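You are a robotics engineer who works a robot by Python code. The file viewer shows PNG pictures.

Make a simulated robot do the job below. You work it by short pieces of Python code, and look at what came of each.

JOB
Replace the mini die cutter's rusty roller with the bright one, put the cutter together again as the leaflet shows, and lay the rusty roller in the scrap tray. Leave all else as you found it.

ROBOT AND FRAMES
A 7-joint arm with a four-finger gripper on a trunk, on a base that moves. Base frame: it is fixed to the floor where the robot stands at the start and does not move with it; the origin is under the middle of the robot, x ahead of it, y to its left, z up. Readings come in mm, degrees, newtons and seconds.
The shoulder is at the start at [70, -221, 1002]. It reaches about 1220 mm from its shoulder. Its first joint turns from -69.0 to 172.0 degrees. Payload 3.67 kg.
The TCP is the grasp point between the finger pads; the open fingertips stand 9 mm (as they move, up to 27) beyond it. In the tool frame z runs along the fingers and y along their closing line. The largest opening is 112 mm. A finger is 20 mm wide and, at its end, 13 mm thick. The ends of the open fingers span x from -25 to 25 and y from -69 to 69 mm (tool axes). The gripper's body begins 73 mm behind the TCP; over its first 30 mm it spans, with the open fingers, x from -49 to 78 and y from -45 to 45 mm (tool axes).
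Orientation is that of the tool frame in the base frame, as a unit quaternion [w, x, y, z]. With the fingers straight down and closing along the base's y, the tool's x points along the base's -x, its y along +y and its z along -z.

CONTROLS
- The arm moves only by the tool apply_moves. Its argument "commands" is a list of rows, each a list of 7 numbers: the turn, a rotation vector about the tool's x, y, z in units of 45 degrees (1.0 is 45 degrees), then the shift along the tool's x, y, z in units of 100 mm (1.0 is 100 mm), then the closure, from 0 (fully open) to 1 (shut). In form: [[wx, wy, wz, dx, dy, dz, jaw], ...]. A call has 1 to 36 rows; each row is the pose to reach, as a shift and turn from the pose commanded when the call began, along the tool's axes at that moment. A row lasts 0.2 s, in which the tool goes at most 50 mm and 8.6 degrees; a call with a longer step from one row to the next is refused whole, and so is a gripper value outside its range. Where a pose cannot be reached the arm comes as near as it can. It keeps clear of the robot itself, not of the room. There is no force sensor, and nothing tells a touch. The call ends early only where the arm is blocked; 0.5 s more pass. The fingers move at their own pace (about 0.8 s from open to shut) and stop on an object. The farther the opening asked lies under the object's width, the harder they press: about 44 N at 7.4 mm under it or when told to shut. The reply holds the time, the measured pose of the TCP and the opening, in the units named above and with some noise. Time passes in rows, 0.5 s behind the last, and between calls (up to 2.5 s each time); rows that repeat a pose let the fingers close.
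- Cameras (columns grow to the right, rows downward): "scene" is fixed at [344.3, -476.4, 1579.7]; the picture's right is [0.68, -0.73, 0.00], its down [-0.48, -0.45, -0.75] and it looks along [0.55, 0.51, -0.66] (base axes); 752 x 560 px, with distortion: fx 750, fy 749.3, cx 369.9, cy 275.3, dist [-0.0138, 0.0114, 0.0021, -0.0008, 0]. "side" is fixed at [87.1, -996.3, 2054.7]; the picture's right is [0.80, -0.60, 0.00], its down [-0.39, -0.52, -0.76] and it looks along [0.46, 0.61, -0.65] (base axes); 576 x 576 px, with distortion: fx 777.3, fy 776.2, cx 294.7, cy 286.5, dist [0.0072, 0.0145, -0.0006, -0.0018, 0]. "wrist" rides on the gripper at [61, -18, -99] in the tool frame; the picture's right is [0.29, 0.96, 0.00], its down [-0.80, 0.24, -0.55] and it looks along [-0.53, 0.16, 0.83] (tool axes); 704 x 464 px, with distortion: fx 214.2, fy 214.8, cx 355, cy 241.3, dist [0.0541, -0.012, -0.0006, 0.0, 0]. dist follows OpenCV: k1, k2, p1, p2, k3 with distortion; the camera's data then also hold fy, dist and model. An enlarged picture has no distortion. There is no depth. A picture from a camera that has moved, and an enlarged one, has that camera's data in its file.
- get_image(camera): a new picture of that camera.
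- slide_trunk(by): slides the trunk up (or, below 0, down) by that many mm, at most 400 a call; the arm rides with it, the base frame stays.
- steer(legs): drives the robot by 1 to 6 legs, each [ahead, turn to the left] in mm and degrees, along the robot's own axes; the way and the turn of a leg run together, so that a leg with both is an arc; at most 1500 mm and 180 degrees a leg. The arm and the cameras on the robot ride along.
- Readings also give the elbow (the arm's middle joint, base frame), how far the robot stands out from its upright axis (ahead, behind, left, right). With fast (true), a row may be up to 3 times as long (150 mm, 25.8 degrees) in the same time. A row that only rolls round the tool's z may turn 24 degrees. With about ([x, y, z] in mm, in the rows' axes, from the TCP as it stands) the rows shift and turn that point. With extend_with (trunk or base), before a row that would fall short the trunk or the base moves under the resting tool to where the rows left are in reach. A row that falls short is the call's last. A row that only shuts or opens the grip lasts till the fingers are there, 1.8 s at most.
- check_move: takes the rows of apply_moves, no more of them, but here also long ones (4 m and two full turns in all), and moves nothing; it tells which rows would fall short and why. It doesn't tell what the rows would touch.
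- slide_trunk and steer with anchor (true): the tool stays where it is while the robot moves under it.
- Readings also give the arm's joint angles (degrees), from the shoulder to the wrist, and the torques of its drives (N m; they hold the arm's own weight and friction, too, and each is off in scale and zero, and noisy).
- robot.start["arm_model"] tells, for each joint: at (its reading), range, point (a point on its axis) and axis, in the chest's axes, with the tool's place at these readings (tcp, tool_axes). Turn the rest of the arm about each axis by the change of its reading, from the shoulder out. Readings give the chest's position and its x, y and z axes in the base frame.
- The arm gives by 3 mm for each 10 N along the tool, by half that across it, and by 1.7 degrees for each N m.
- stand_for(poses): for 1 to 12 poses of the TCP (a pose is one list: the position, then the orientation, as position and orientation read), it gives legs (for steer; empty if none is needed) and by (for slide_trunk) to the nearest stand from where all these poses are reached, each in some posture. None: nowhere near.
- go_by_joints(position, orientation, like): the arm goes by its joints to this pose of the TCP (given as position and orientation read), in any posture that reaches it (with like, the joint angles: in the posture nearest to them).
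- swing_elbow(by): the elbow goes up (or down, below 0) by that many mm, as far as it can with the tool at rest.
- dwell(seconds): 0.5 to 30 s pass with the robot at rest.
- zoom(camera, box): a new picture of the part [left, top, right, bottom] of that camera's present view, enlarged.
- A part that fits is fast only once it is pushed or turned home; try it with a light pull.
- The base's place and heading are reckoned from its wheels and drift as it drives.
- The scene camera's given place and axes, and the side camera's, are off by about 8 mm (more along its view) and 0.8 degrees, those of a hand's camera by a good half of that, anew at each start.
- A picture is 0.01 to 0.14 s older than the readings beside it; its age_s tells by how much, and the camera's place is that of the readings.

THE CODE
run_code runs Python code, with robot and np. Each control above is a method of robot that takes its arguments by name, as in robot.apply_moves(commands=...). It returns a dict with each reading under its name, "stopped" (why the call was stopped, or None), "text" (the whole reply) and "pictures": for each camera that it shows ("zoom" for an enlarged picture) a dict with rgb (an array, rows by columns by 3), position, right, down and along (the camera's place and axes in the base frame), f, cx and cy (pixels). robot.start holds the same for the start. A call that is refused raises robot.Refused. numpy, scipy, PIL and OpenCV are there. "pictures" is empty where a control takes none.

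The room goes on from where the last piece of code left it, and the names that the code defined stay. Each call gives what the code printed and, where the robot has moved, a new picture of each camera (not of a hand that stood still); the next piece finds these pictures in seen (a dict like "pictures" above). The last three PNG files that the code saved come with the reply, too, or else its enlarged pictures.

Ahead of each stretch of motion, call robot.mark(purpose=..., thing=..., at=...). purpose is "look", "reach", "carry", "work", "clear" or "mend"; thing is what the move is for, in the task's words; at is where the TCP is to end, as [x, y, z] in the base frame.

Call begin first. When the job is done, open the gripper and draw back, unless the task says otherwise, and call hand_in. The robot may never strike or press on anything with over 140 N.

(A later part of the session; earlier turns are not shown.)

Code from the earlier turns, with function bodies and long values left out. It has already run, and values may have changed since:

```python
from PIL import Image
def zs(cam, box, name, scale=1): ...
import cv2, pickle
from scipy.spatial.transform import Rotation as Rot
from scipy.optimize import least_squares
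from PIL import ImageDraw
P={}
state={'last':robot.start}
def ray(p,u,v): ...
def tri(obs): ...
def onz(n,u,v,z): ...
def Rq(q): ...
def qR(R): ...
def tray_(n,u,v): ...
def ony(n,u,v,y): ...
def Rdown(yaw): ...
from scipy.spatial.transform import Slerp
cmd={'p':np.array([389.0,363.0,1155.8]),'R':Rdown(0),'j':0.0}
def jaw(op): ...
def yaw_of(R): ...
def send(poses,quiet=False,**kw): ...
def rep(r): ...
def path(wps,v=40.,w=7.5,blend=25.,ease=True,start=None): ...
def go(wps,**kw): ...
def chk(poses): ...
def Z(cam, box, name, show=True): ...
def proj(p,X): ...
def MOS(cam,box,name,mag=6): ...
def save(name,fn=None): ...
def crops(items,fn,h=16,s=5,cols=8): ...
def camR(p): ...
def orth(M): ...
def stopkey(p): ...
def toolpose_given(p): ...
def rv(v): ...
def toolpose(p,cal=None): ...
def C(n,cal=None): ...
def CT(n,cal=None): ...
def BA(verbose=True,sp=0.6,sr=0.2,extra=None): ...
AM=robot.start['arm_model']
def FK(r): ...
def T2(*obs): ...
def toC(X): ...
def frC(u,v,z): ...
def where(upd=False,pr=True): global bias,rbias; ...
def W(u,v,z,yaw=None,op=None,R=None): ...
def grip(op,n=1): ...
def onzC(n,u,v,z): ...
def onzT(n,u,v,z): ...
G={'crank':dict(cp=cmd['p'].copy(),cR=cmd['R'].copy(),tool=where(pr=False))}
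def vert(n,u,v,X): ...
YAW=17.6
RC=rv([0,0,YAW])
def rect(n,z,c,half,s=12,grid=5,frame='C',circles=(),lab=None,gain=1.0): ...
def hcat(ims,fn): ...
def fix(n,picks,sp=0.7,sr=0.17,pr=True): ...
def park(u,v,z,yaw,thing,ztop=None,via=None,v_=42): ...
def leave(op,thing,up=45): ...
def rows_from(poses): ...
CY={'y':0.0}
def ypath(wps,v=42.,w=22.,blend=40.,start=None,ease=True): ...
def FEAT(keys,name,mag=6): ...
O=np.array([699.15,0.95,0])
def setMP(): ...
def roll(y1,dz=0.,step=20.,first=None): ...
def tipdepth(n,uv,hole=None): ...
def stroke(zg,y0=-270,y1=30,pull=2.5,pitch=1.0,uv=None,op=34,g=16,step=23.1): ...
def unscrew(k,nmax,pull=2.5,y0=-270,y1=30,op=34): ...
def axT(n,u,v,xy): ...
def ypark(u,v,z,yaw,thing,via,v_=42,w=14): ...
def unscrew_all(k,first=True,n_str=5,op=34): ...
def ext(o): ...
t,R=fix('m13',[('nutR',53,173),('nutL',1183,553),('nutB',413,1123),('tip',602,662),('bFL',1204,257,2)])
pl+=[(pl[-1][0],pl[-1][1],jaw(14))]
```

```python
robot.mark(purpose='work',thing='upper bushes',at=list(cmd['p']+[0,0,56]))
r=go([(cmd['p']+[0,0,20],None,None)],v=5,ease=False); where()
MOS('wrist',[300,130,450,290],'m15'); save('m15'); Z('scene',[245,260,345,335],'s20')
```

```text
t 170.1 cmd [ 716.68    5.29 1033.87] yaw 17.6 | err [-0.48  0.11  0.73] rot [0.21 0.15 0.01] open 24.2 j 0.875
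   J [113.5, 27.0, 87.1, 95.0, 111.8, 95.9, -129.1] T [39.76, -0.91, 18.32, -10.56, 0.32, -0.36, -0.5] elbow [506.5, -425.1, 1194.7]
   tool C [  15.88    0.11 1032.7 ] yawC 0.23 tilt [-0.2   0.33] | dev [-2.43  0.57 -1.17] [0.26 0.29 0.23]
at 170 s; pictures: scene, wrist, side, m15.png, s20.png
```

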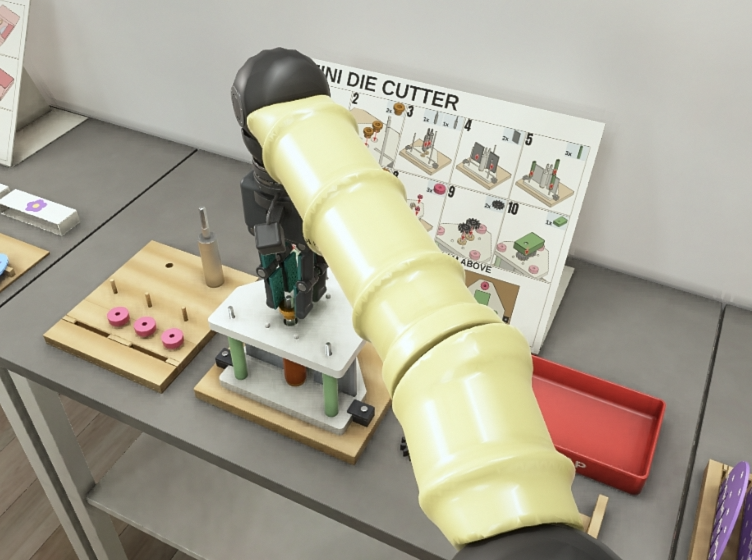

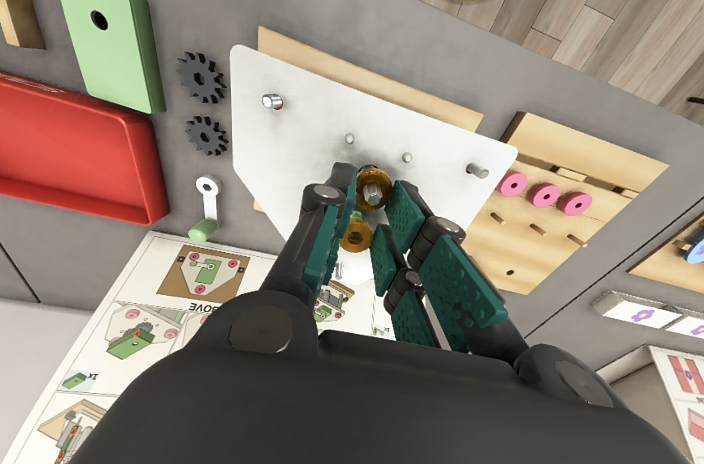

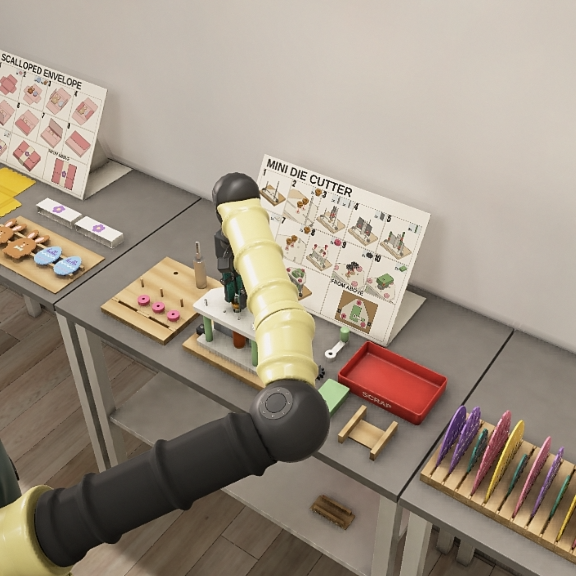

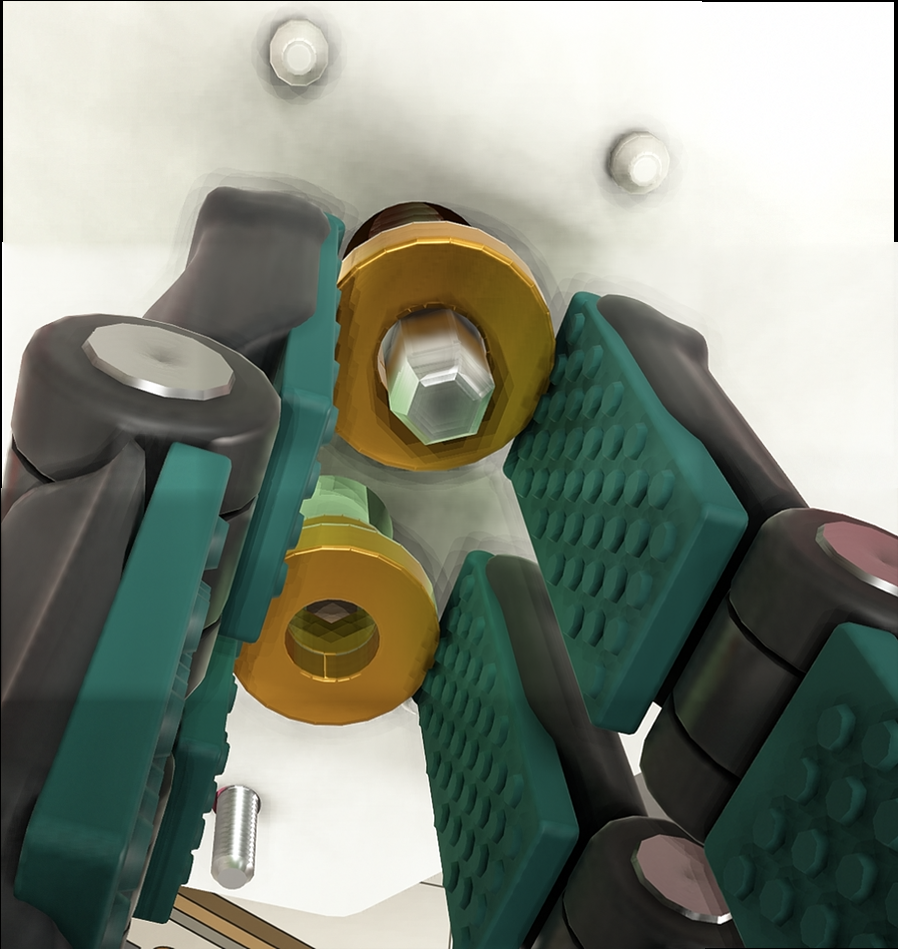

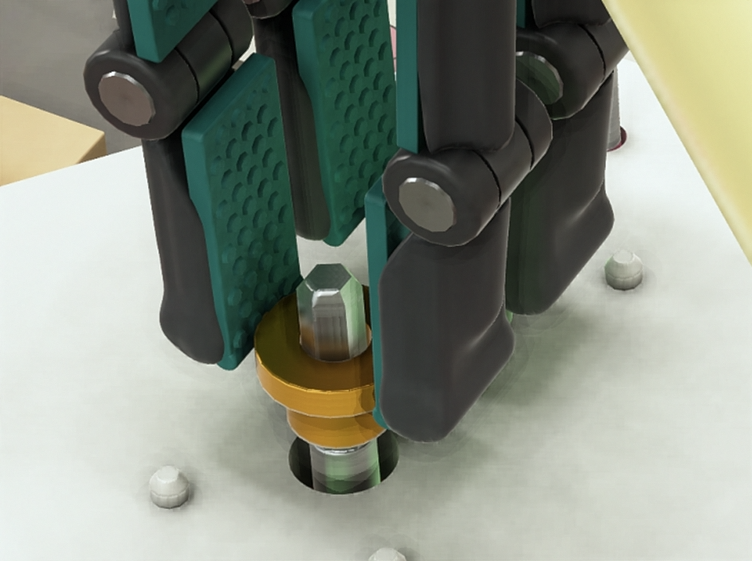

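```python
r=go([(cmd['p']+[0,0,36],None,None)],v=9,ease=False); where()
Z('scene',[245,250,345,325],'s21'); MOS('wrist',[300,130,450,290],'m16')
cdir=C('s20')['position'][:2]-O[:2]; cdir/=np.linalg.norm(cdir)
for r_,uv in [(12,(330,389)),(12,(332,416)),(8,(337,446)),(8.2,(343,494))]:
    print(r_,vert('s20',*uv,np.array([*(O[:2]+cdir*r_),0])))
print(np.linalg.norm(onzC('s20',289,460,987)-onzC('s20',399,455,987)),np.linalg.norm(onzC('s20',288,412,998)-onzC('s20',388,408,998)))
hcat([rect('m14',22.5,(0,0),(34,18),s=12,frame='T',circles=[(17,0,12),(-17,0,12)]),rect('m16',22.5,(0,0),(34,18),s=12,frame='T',circles=[(17,0,12),(-17,0,12)])],'a.png')
```

```text
t 171.4 cmd [ 716.68    5.29 1069.87] yaw 17.6 | err [ 0.22 -1.59 -0.77] rot [0.21 0.15 0.01] open 24.2 j 0.875
   J [115.4, 26.5, 88.1, 92.8, 113.5, 98.1, -130.0] T [39.5, 0.05, 17.59, -10.61, 0.34, -0.23, -0.5] elbow [504.4, -419.4, 1207.4]
   tool C [  16.87   -0.65 1067.53] yawC 0.24 tilt [-0.16  0.3 ] | dev [-1.25  0.14 -2.34] [0.24 0.24 0.24]
12 1012.7228640585615
12 1007.2747094414847
8 997.1824833255829
8.2 987.3567956604717
16.362452308367732 14.731551141516182
at 171 s; pictures: scene, wrist, side, s21.png, a.png
```

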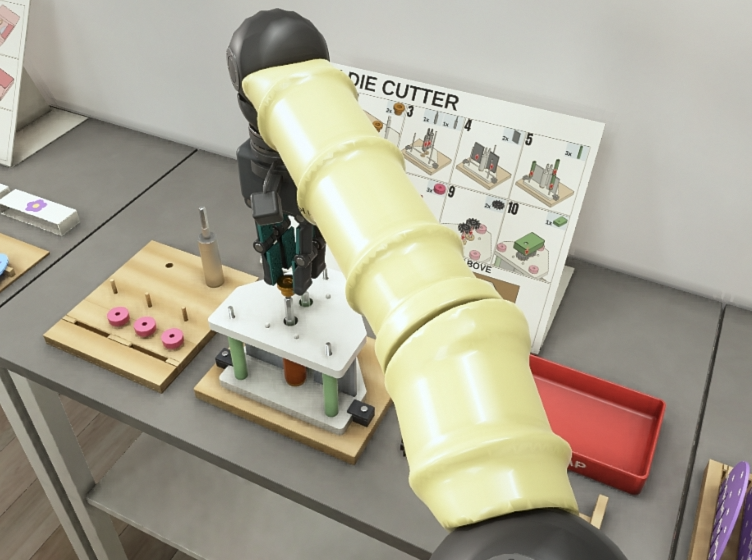

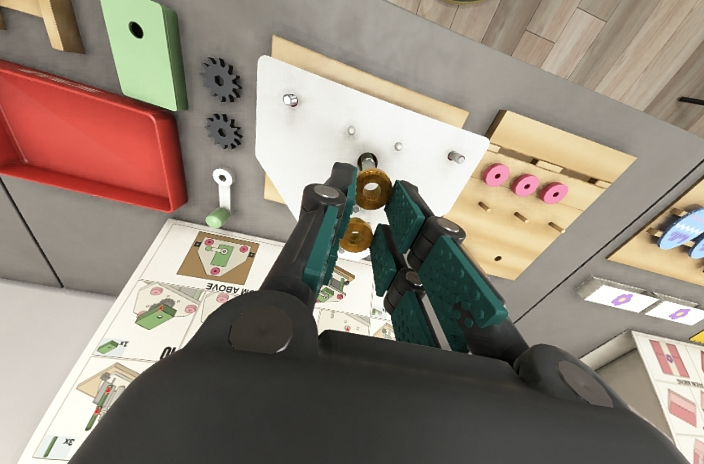

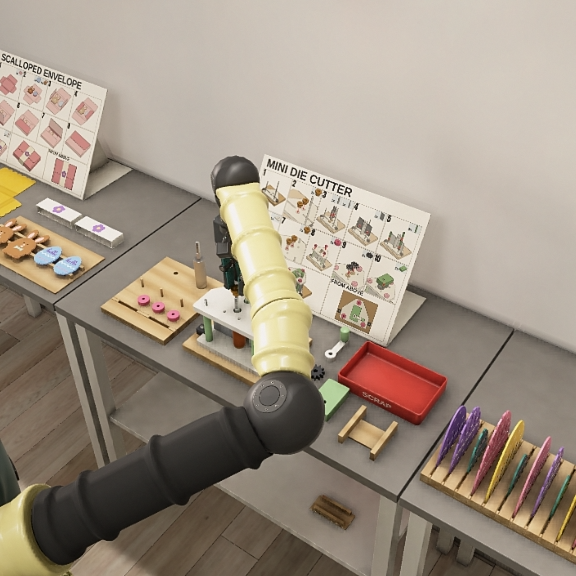

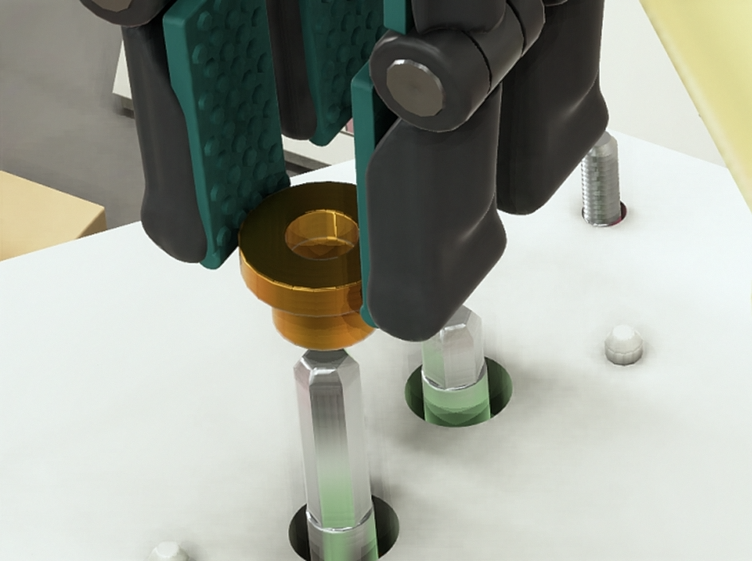

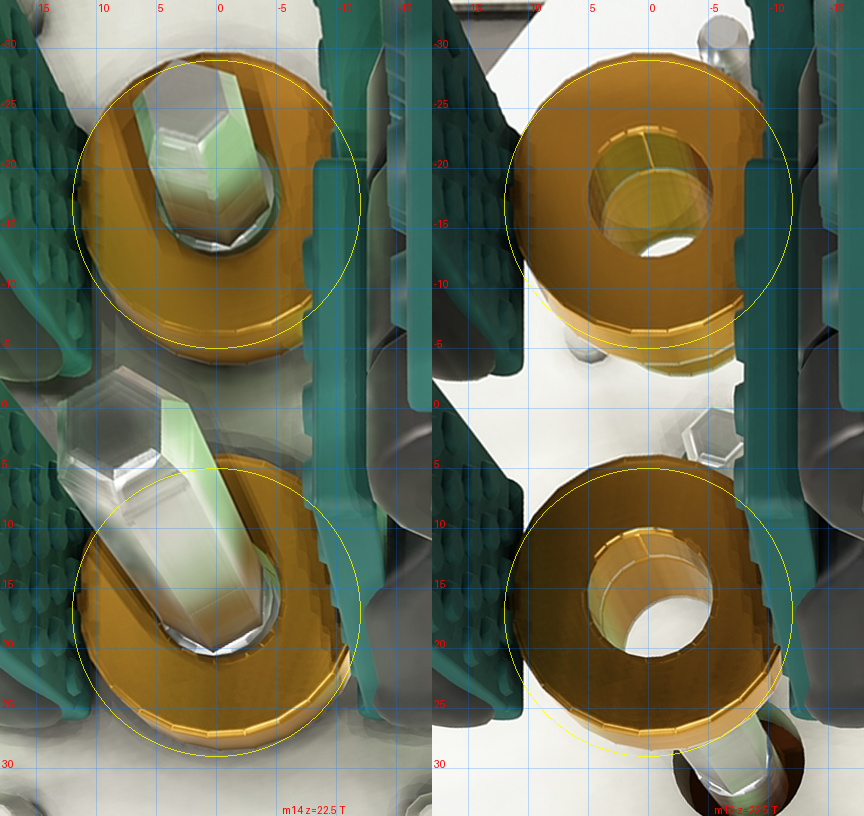

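```python
bias=np.array([-0.8,-0.3,0.2])
park(-66,-162,896.8,0,'upper bushes'); where()
G['bush'].update(park=(cmd['p'].copy(),cmd['R'].copy()))
MOS('wrist',[300,130,450,290],'m17')
hcat([rect('m16',22.5,(0,0),(34,18),s=12,frame='T',circles=[(17,0,12),(-17,0,12)]),rect('m17',22.5,(0,0),(34,18),s=12,frame='T',circles=[(17,0,12),(-17,0,12)])],'a.png')
MOS('scene',[205,255,370,385],'s22'); save('s22')
```

```text
t 174.0 cmd [ 686.02 -173.12  896.6 ] yaw 17.6 | err [-1.52 -1.28  1.4 ] rot [0.11 0.02 0.01] open 24.2 j 0.875
   J [107.0, 47.8, 82.4, 110.8, 102.4, 90.7, -135.4] T [30.51, -2.9, 14.22, -5.86, 0.73, 0.12, -0.48] elbow [429.6, -584.8, 1105.5]
   tool C [ -66.39 -161.74  896.98] yawC 0.22 tilt [0.04 0.11] | dev [-1.25 -0.17  0.38] [ 0.12 -0.01  0.22]
at 174 s; pictures: scene, wrist, side, a.png, s22.png
```

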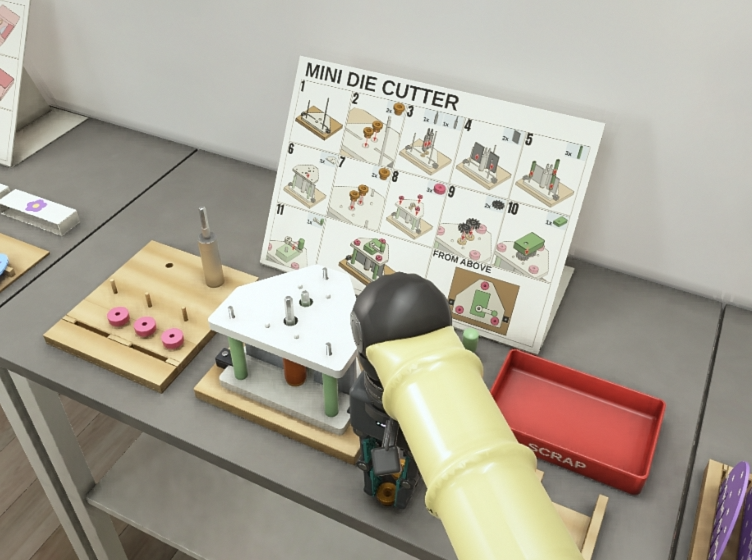

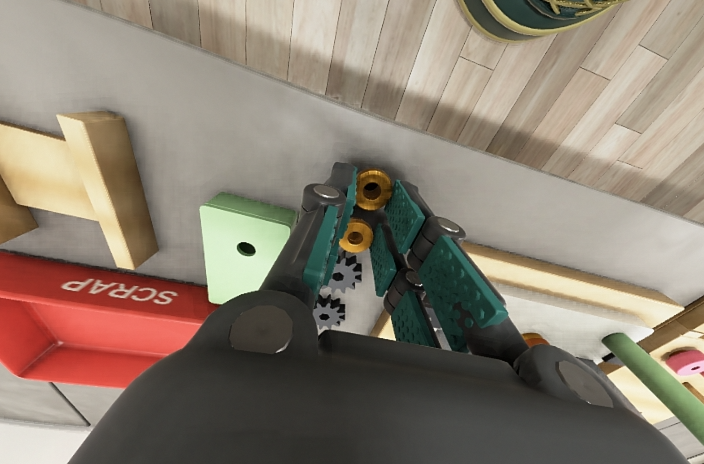

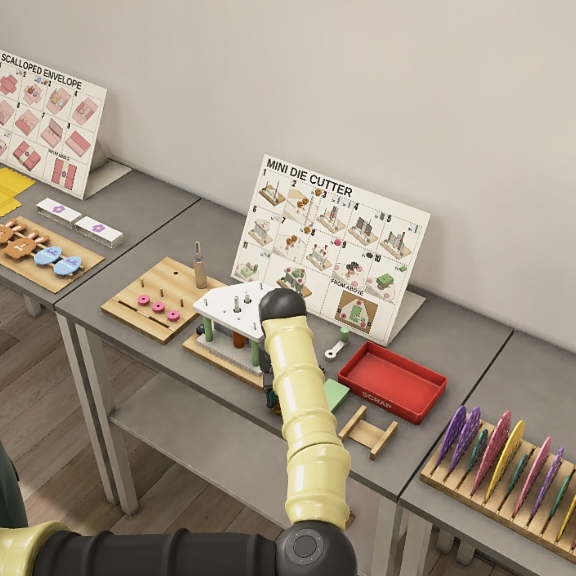

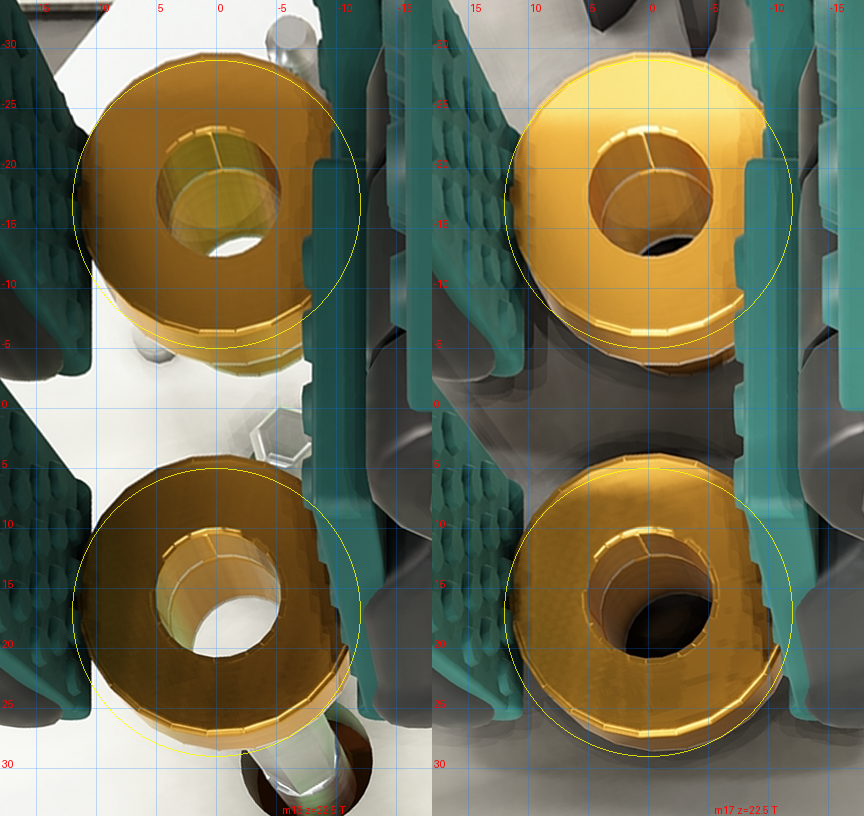

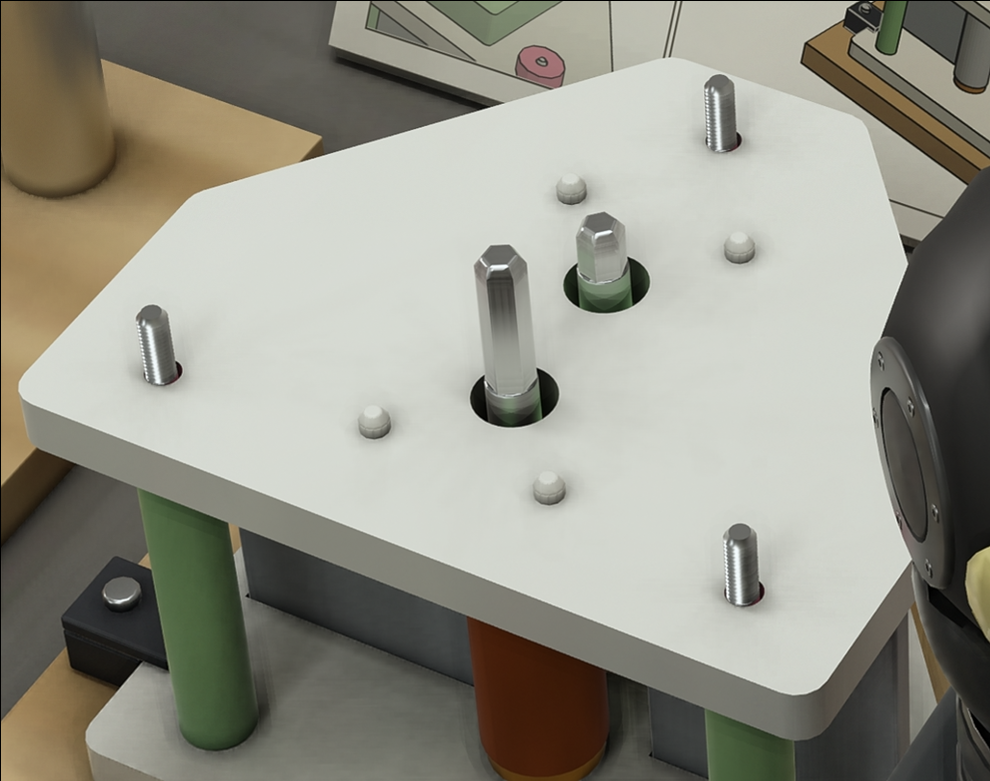

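```python
Uh=RC[:,0];Vh=RC[:,1];Zh=np.array([0,0,1.])
RA=np.stack([Vh,Zh,Uh],1); RB=np.stack([-Vh,-Zh,Uh],1); print(np.linalg.det(RA),np.linalg.det(RB))
def FKj(J,full=False):
    p=np.array(AM['tcp'],float); R=np.array(AM['tool_axes'],float).T; el=np.array(AM['point'][3],float); wr=np.array(AM['point'][5],float)
    for i in range(6,-1,-1):
        a=np.array(AM['axis'][i]); a=a/np.linalg.norm(a); Q=rv(a*(J[i]-AM['at'][i])); o=np.array(AM['point'][i]); p=o+Q@(p-o); R=Q@R
        if i<3: el=o+Q@(el-o)
        if i<5: wr=o+Q@(wr-o)
    c=np.array([0.5,-0.6,1001.2]); return (p+c,R,el+c,wr+c) if full else (p+c,R)
lo,hi=np.array(AM['range']).T
def IK(p,R,J0,ez=None):
    def f(J):
        q,Q,el,wr=FKj(J,True); o=list(q-p)+list(Rot.from_matrix(Q@R.T).as_rotvec(degrees=True)*5)+list((J-J0)*0.003)
        if ez is not None: o.append((el[2]-ez)*0.05)
        return o
    s=least_squares(f,np.clip(J0,lo+1,hi-1),bounds=(lo,hi)); return s.x,np.linalg.norm(s.fun[:6]),FKj(s.x,True)[2]
J0=np.array(state['last']['joint angles'])
for nm,RR in (('A',RA),('B',RB)):
    J=J0.copy(); sl=Slerp([0,1],Rot.from_matrix([cmd['R'],RR]))
    for f in np.linspace(0,1,7)[1:]:
        J,e,el=IK(frC(-66-f*24,-162*(1-f),1000-19*f),sl(f).as_matrix(),J,1100)
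    print(nm,J,e,el)
    for pt in [(-48,0,981),(-48,0,1050),(-116,-336,887.5),(-160,-336,887.5)]:
        J,e,el=IK(frC(*pt),RR,J,pt[2]+100); print('   ',pt,J,round(e,1),el)
    pl=path([(cmd['p']+[0,0,70],None,None),W(-90,0,981,R=RR),W(-48,0,981,R=RR),W(-48,0,1050,R=RR),W(-116,-336,1000,R=RR),W(-116,-336,887,R=RR)],v=60,w=10)
    print(len(pl),chk(pl))
# finger profile
p=P['s16']; Rt=p['cR']; tt=p['cp']+np.array([-0.4,-0.6,0.3]); s=8
yy,zz=np.meshgrid(np.arange(-50*s,50*s)/s,np.arange(-40*s,35*s)/s)
X=np.stack([np.full_like(yy,25),yy,zz],-1).reshape(-1,3)@Rt.T+tt
uv=proj(C('s16'),X).reshape(*yy.shape,2).astype(np.float32); im=Image.fromarray(cv2.remap(p['rgb'],uv[...,0],uv[...,1],cv2.INTER_CUBIC)); dr=ImageDraw.Draw(im,'RGBA')
for y in range(-50,50,5): dr.line([(y+50)*s,0,(y+50)*s,600],fill=(0,120,255,90)); dr.text(((y+50)*s+2,2),str(y),fill=(255,0,0))
for z in range(-40,35,5): dr.line([0,(z+40)*s,800,(z+40)*s],fill=(0,120,255,90)); dr.text((2,(z+40)*s+2),str(z),fill=(255,0,0))
im.save('a.png')
```

```text
0.9999999999999998 0.9999999999999998
A [105.71  42.46  70.32 144.    -2.5   82.56  14.7 ] 23.73747018902578 [ 465.38 -547.8  1099.6 ]
    (-48, 0, 981) [102.82  42.95  73.63 141.75  -2.19  80.09  12.19] 0.0 [ 467.09 -550.78 1081.  ]
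    (-48, 0, 1050) [113.01  43.05  74.   141.44   7.79  77.56  13.13] 0.0 [ 446.15 -551.42 1149.99]
    (-116, -336, 887.5) [ 82.45  87.05  81.81 132.81 -30.21  31.18  22.04] 0.0 [ 132.05 -739.63  987.81]
    (-160, -336, 887.5) [ 97.15  92.66  66.22 136.64 -32.62  29.65  22.89] 0.0 [  81.39 -743.18  987.75]
24 would fall short: row 12, 13, 14 (row 12: joint 4 at its end (1 is at the shoulder); short by 10.0 mm and 7.0 degrees; another posture of the arm reaches the last pose; with extend_with the robot looks for a place from which the rows are in reach)
B [ 105.71   42.46   70.29  144.     -2.52   82.56 -165.28] 23.7312005594179 [ 465.4  -547.77 1099.61]
    (-48, 0, 981) [ 102.82   42.95   73.61  141.75   -2.21   80.09 -167.8 ] 0.0 [ 467.11 -550.76 1081.  ]
    (-48, 0, 1050) [ 113.01   43.05   73.98  141.44    7.78   77.56 -166.86] 0.0 [ 446.17 -551.4  1149.99]
    (-116, -336, 887.5) [  82.48   87.04   81.77  132.81  -30.23   31.18 -157.94] 0.0 [ 132.08 -739.63  987.8 ]
    (-160, -336, 887.5) [  97.13   92.66   66.22  136.64  -32.65   29.66 -157.09] 0.0 [  81.42 -743.18  987.75]
24 would fall short: row 12, 13, 14 (row 12: joint 4 at its end (1 is at the shoulder); short by 12.0 mm and 9.0 degrees; another posture of the arm reaches the last pose; with extend_with the robot looks for a place from which the rows are in reach)
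at 174 s; pictures: scene, wrist, side, a.png
```

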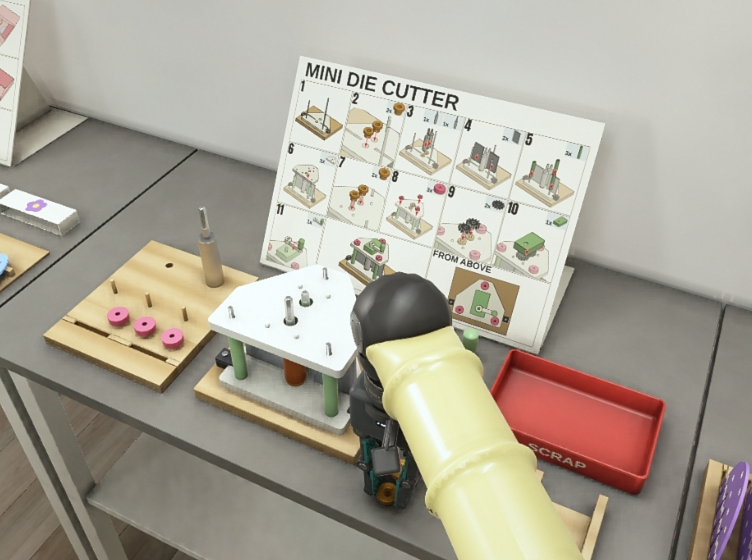

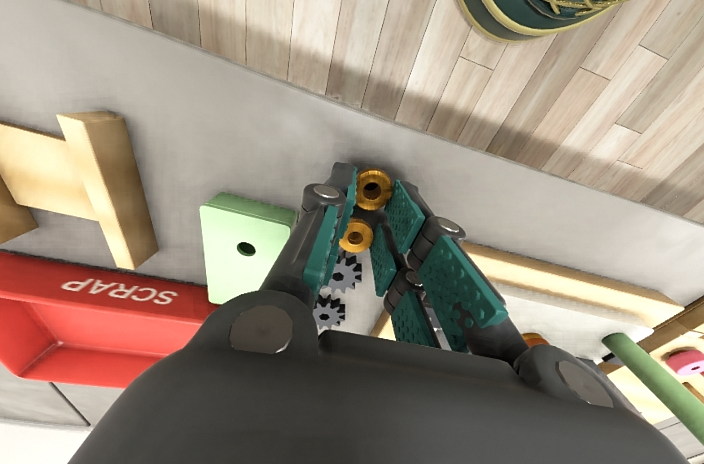

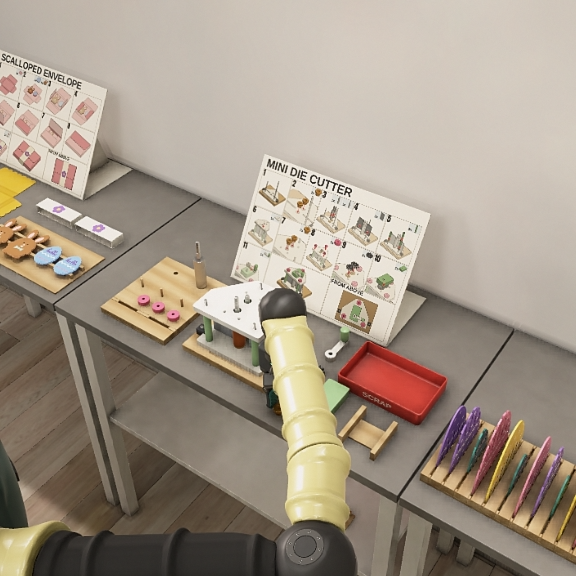

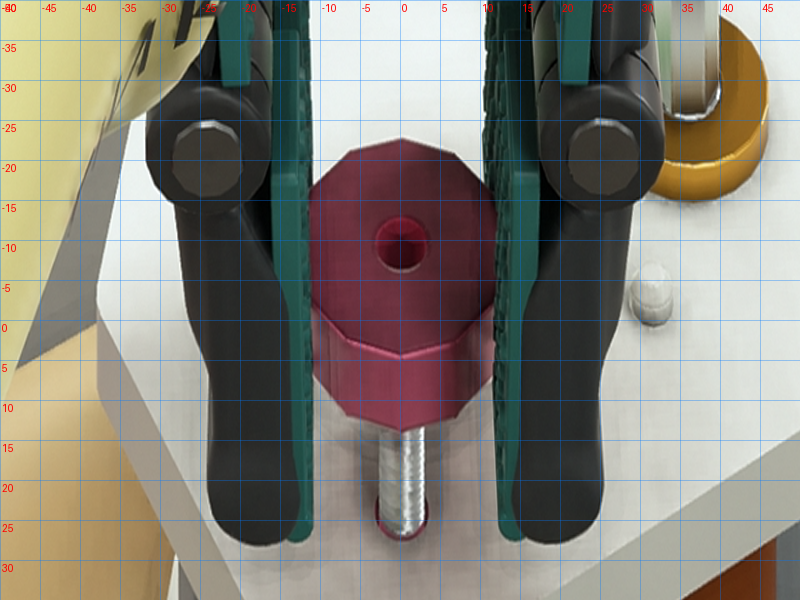

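```python
robot.mark(purpose='clear',thing='upper bushes',at=list(cmd['p']+[0,0,220]))
p=cmd['p']+[0,0,1.3]
G['bush']['park']=(p.copy(),cmd['R'].copy())
r=send([(p,cmd['R'],cmd['j']),(p,cmd['R'],jaw(33))])
MOS('wrist',[300,130,450,290],'m18')
hcat([rect('m17',22.5,(0,0),(34,18),s=12,frame='T',circles=[(17,0,12),(-17,0,12)]),rect('m18',22.5,(0,0),(34,18),s=12,frame='T',circles=[(17,0,12),(-17,0,12)])],'a.png')
r=robot.slide_trunk(by=220.0); state['last']=r; cmd['p']=cmd['p']+[0,0,220.]; rep(r); print(r['text']); where()
```

```text
t 174.7 cmd [ 686.02 -173.12  897.9 ] yaw 17.6 | err [-1.62 -0.28 -1.5 ] rot [0.11 0.02 0.01] open 32.8 j 0.705
   J [107.0, 47.9, 82.4, 111.0, 102.4, 90.6, -135.2] T [34.42, -3.72, 18.81, -7.92, 0.36, -0.27, -0.5] elbow [431.5, -583.7, 1106.7]
t 177.9 cmd [ 686.02 -173.12 1117.9 ] yaw 17.6 | err [-0.82 -0.48 -2.5 ] rot [0.23 0.04 0.01] open 32.8 j 0.705
   J [106.3, 47.9, 82.7, 111.1, 102.0, 90.6, -135.1] T [35.24, -4.31, 18.8, -7.67, 0.32, -0.13, -0.54] elbow [431.1, -582.2, 1323.5]
clock: 177.9
position: [685.2, -173.6, 1115.4]
orientation: [0.0, -0.153, 0.988, 0.002]
opening: 32.8
joint angles: [106.3, 47.9, 82.7, 111.1, 102.0, 90.6, -135.1]
joint torques: [35.24, -4.31, 18.8, -7.67, 0.32, -0.13, -0.54]
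elbow: [431.1, -582.2, 1323.5]
trunk travel left (down, up): [-670.0, 170.0]
robot x, y, heading: [0.1, -0.2, -0.1]
stands out: [740.0, 280.0, 300.0, 667.0]
chest position: [0.5, -1.5, 1221.6]
chest axes: [[1.0, 0.0, -0.0005], [0.0, 1.0, 0.0007], [0.0005, -0.0007, 1.0]]
   tool C [ -66.52 -161.07 1114.83] yawC 0.11 tilt [0.04 0.29] | dev [-1.58  0.42 -3.07] [0.29 0.05 0.11]
at 178 s; pictures: scene, wrist, side, a.png
```

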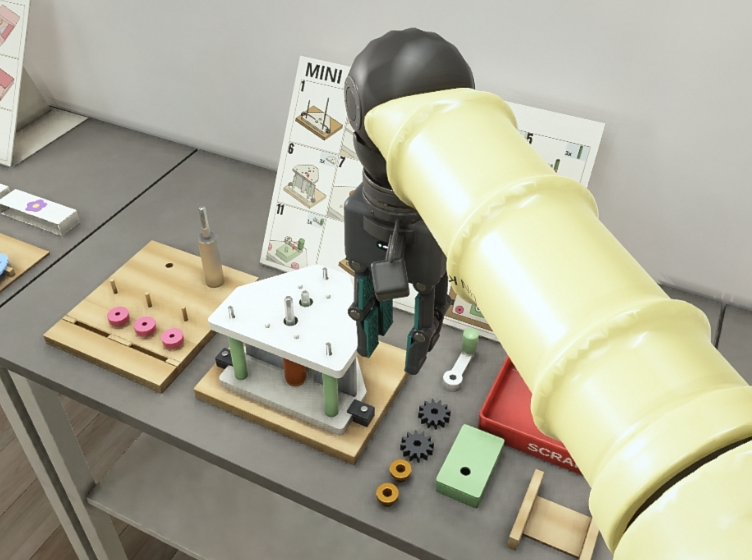

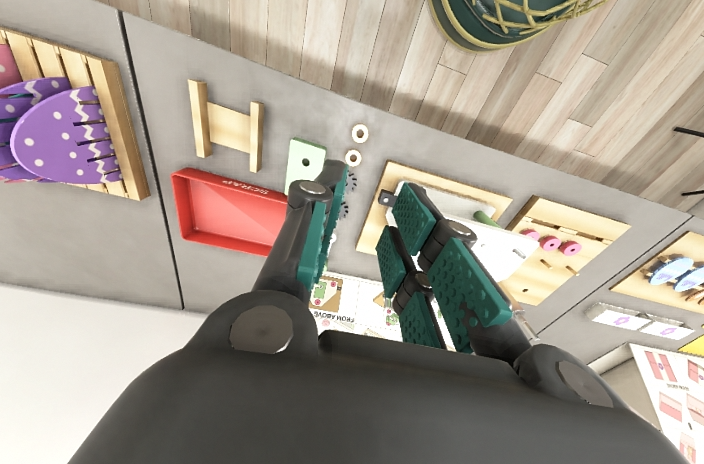

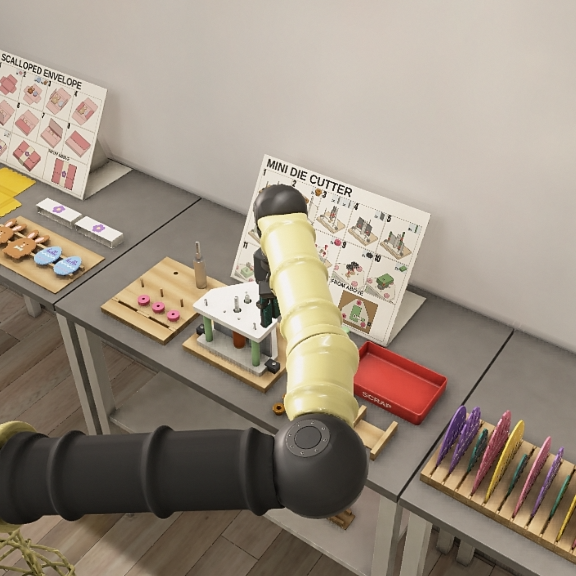

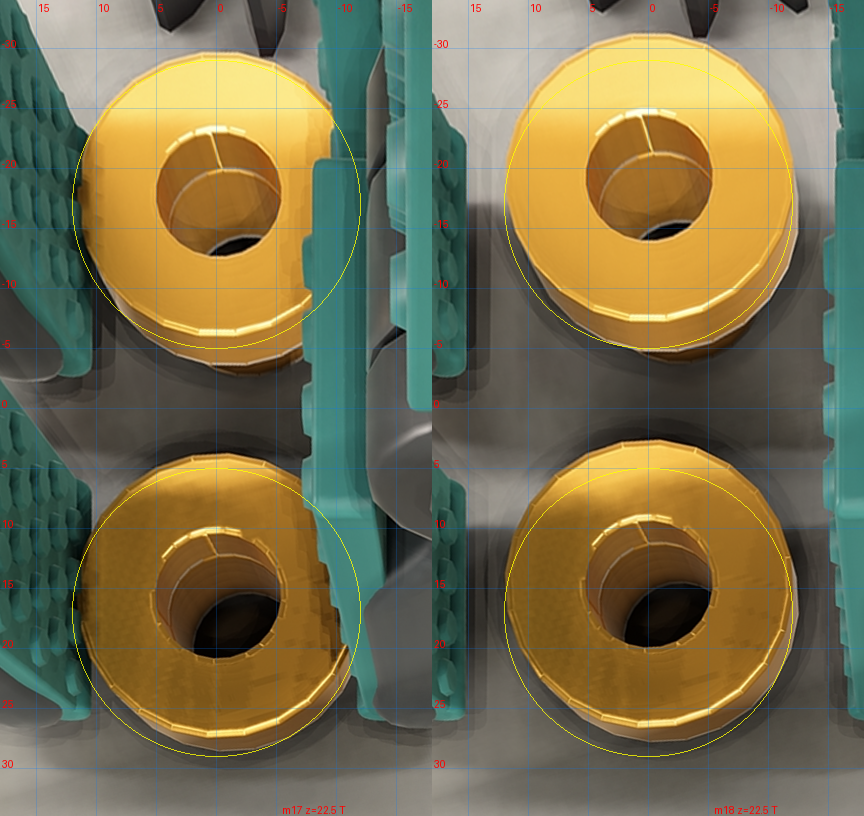

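```python
bias=np.array([-1.2,0.0,-2.2])
sl=Slerp([0,1],Rot.from_matrix([cmd['R'],RA]))
pl=path([W(-85,-50,1030,R=sl(0.75).as_matrix(),op=31),W(-90,0,981,R=RA,op=30),W(-78,0,981,R=RA,op=30)],v=35,w=8,blend=30)
print(len(pl),chk(pl))
full=pl+path([W(-48,0,981,R=RA),W(-48,0,1045,R=RA),W(-116,-336,1000,R=RA),W(-116,-336,887,R=RA),W(-160,-336,887,R=RA)],v=80,start=pl[-1]); print(len(full),chk(full))
```

```text
17 every row is in reach
26 every row is in reach
at 178 s; pictures: scene, wrist, side
```

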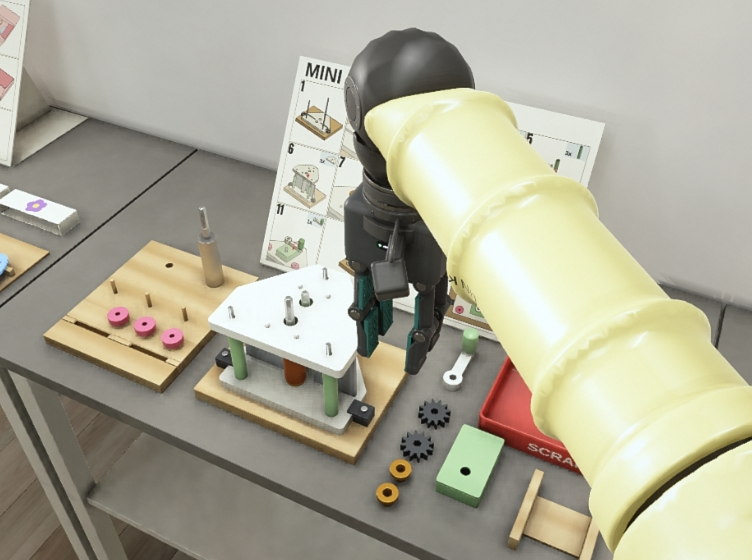

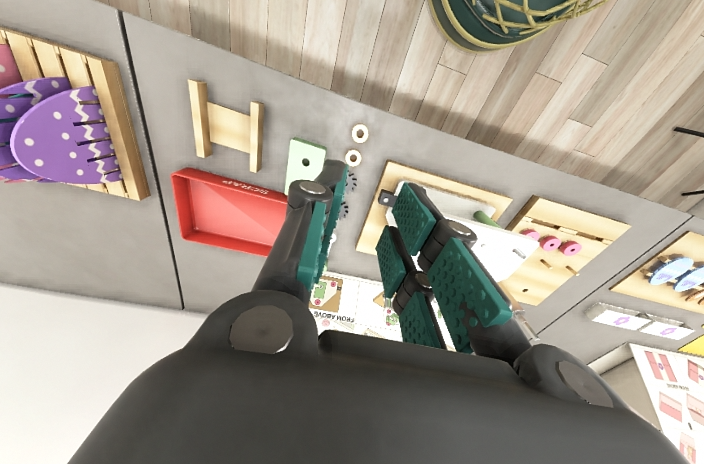

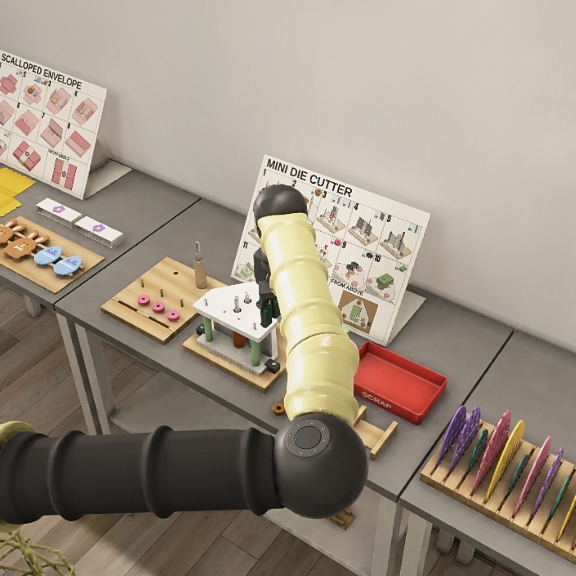

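```python
def hand_pts(op):
    h=op/2; pts=[]
    for x in (-28,0,28):
        for s_ in (-1,1):
            pts+=[(x*25/28,s_*h,27),(x*25/28,s_*(h+13),27),(x*25/28,s_*(h+15),0),(x,s_*(h+20),-21)]
    for x in (-49,15,78):
        for y in (-45,0,45): pts+=[(x,y,-73),(x,y,-103),(x*0.6,y*1.2,-220)]
    pts+=[(95,-40,-85),(95,0,-85),(95,-40,-130),(60,-45,-80)]
    return np.array(pts,float)
BOX={'cutter':((-42,-85,860),(98,85,1004)),'shaft':((-6,-6,1000),(6,6,1024)),'table':((-116,-900,800),(500,900,860)),'board':((-59,-110,860),(112,110,897)),'newroller':((100,188,860),(124,212,1005))}
def clearance(pl,boxes=BOX):
    out={}
    for i,(p,R,j) in enumerate(pl):
        X=(hand_pts(112*(1-j))@R.T+p+bias-[O[0],O[1],0])@RC
        for k,(a,b) in boxes.items():
            d=np.linalg.norm(np.maximum(0,np.maximum(np.array(a)-X,X-np.array(b))),axis=1).min()
            if k not in out or d<out[k][0]: out[k]=(round(float(d),1),i)
    return out
print(clearance(pl), clearance(pl[:-2]))
robot.mark(purpose='reach',thing='top plate',at=list(frC(-50,0,981)))
r=send(pl); where()
MOS('wrist',[230,100,520,380],'m19',mag=4); save('m19'); Z('scene',[200,300,365,423],'s23')
```

```text
{'cutter': (9.0, 16), 'shaft': (45.0, 16), 'table': (83.7, 16), 'board': (56.0, 16), 'newroller': (222.2, 16)} {'cutter': (15.2, 12), 'shaft': (52.6, 13), 'table': (99.4, 14), 'board': (65.8, 14), 'newroller': (236.8, 14)}
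t 181.7 cmd [626.   -22.63 983.2 ] yaw -0.0 | err [-1.3   0.13 -1.1 ] rot [-0.23 -0.04 -0.11] open 30.5 j 0.732
   J [44.9, 45.2, 100.9, 136.5, -34.8, 68.6, -7.3] T [22.62, 12.19, 13.32, 8.34, -1.33, -0.48, -0.53] elbow [350.6, -566.6, 950.0]
   tool C [-76.76  -0.36 981.65] yawC -26.13 tilt [57.3  -0.03] | dev [ 0.09  0.04 -1.55] [-0.25  0.04 -0.03]
at 182 s; pictures: scene, wrist, side, m19.png, s23.png
```

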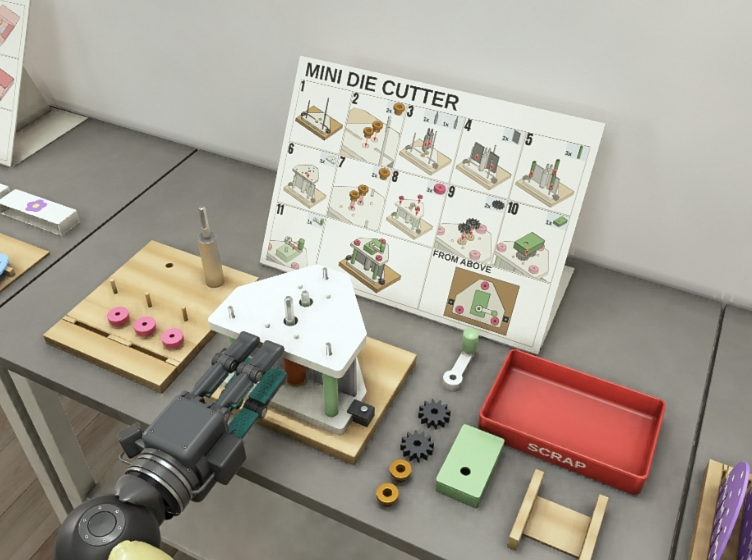

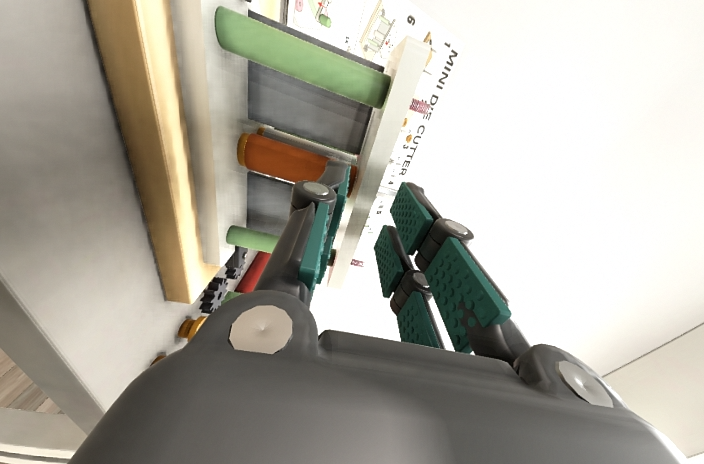

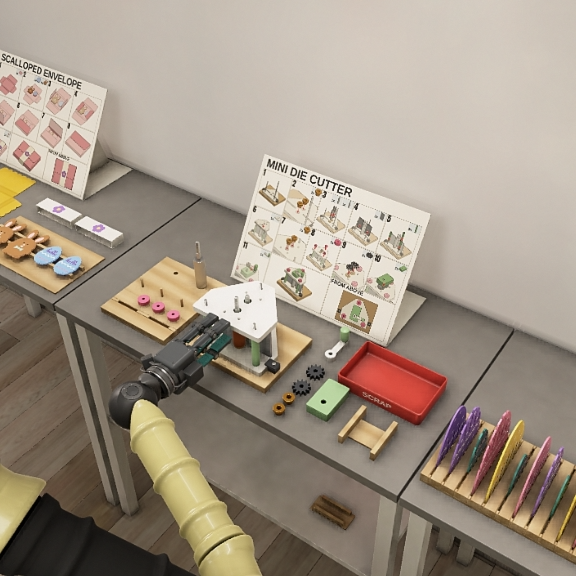

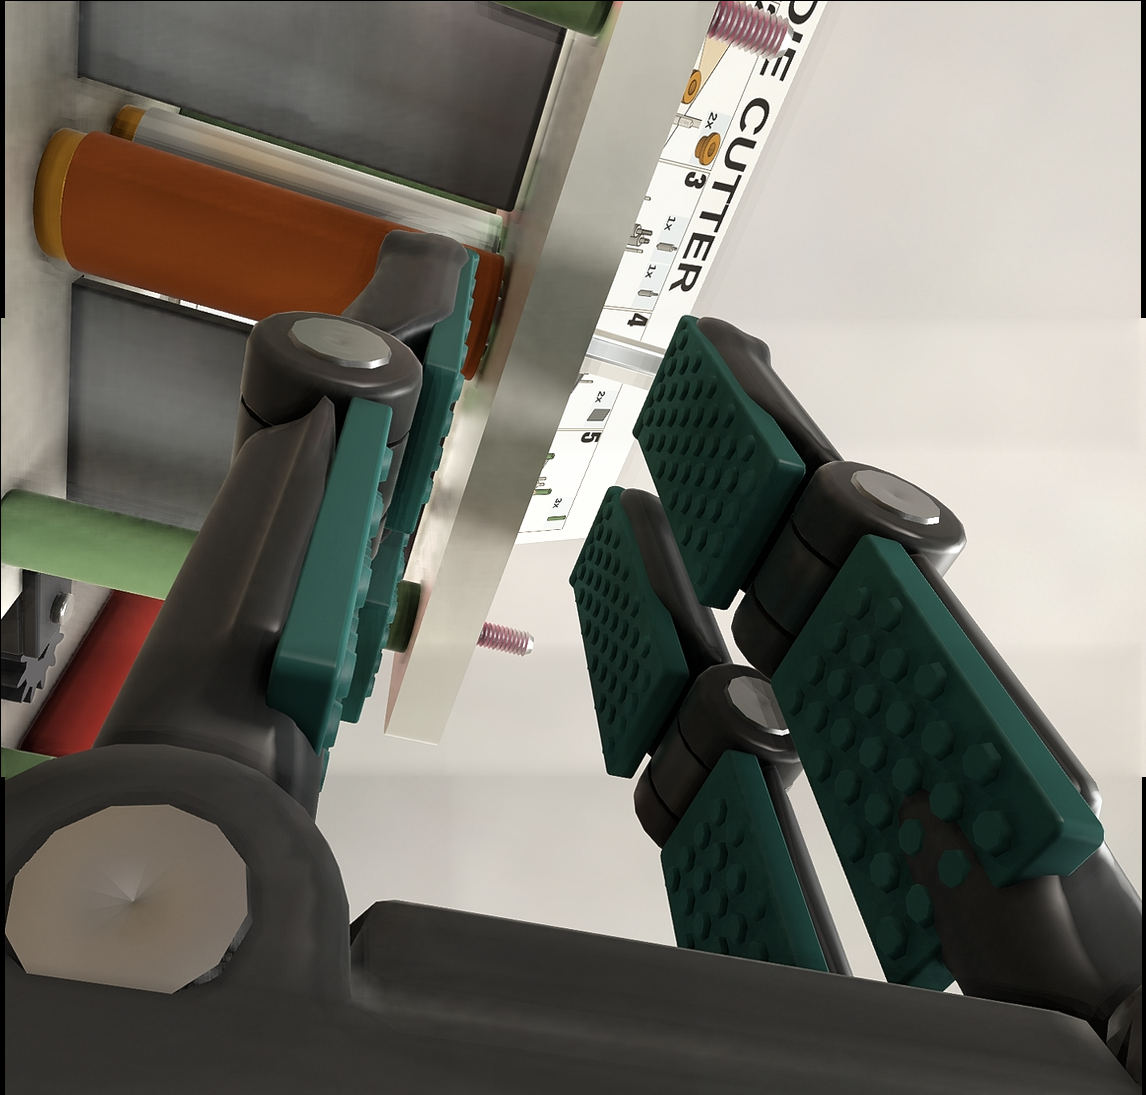

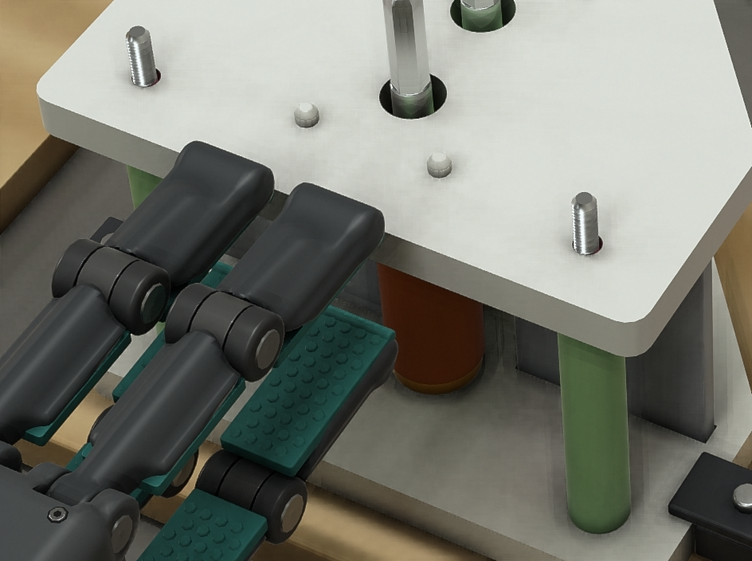

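```python
it=FEAT(['nutR','nutL','bFR'],'f2'); print(it); crops(it,'a.png',h=40,s=4,cols=4)
def overlay(n,segs,fn,cam=None,col=(0,0,255),scale=1,pts=()):
    c=cam or C(n); im=Image.fromarray(P[n]['rgb']); 
    if scale!=1: im=im.resize((int(im.width*scale),int(im.height*scale)),Image.BICUBIC)
    dr=ImageDraw.Draw(im)
    for s_ in segs:
        uv=(proj(c,np.array(s_))+0.5)*scale-0.5; dr.line([tuple(x) for x in uv],fill=col)
    for X in pts:
        u,v=(proj(c,X)[0]+0.5)*scale-0.5; dr.line([u-4,v,u+4,v],fill=(255,0,0)); dr.line([u,v-4,u,v+4],fill=(255,0,0))
    im.save(fn); return im
t,R=toolpose(P['m19'])
pads=[[R@np.array(x)+t for x in [(sx*25,sy*15.25,-18),(sx*25,sy*15.25,25.8),(sx*5,sy*15.25,25.8),(sx*5,sy*15.25,-18)]] for sx in (-1,1) for sy in (-1,)]
overlay('s23',pads,'b.png',scale=1.5)
```

```text
[('nutR', 'f2_nutR', np.float64(353.0), np.float64(231.0)), ('nutL', 'f2_nutL', np.float64(353.0), np.float64(226.0)), ('bFR', 'f2_bFR', np.float64(346.0), np.float64(229.0))]
at 182 s; pictures: a.png, b.png
```

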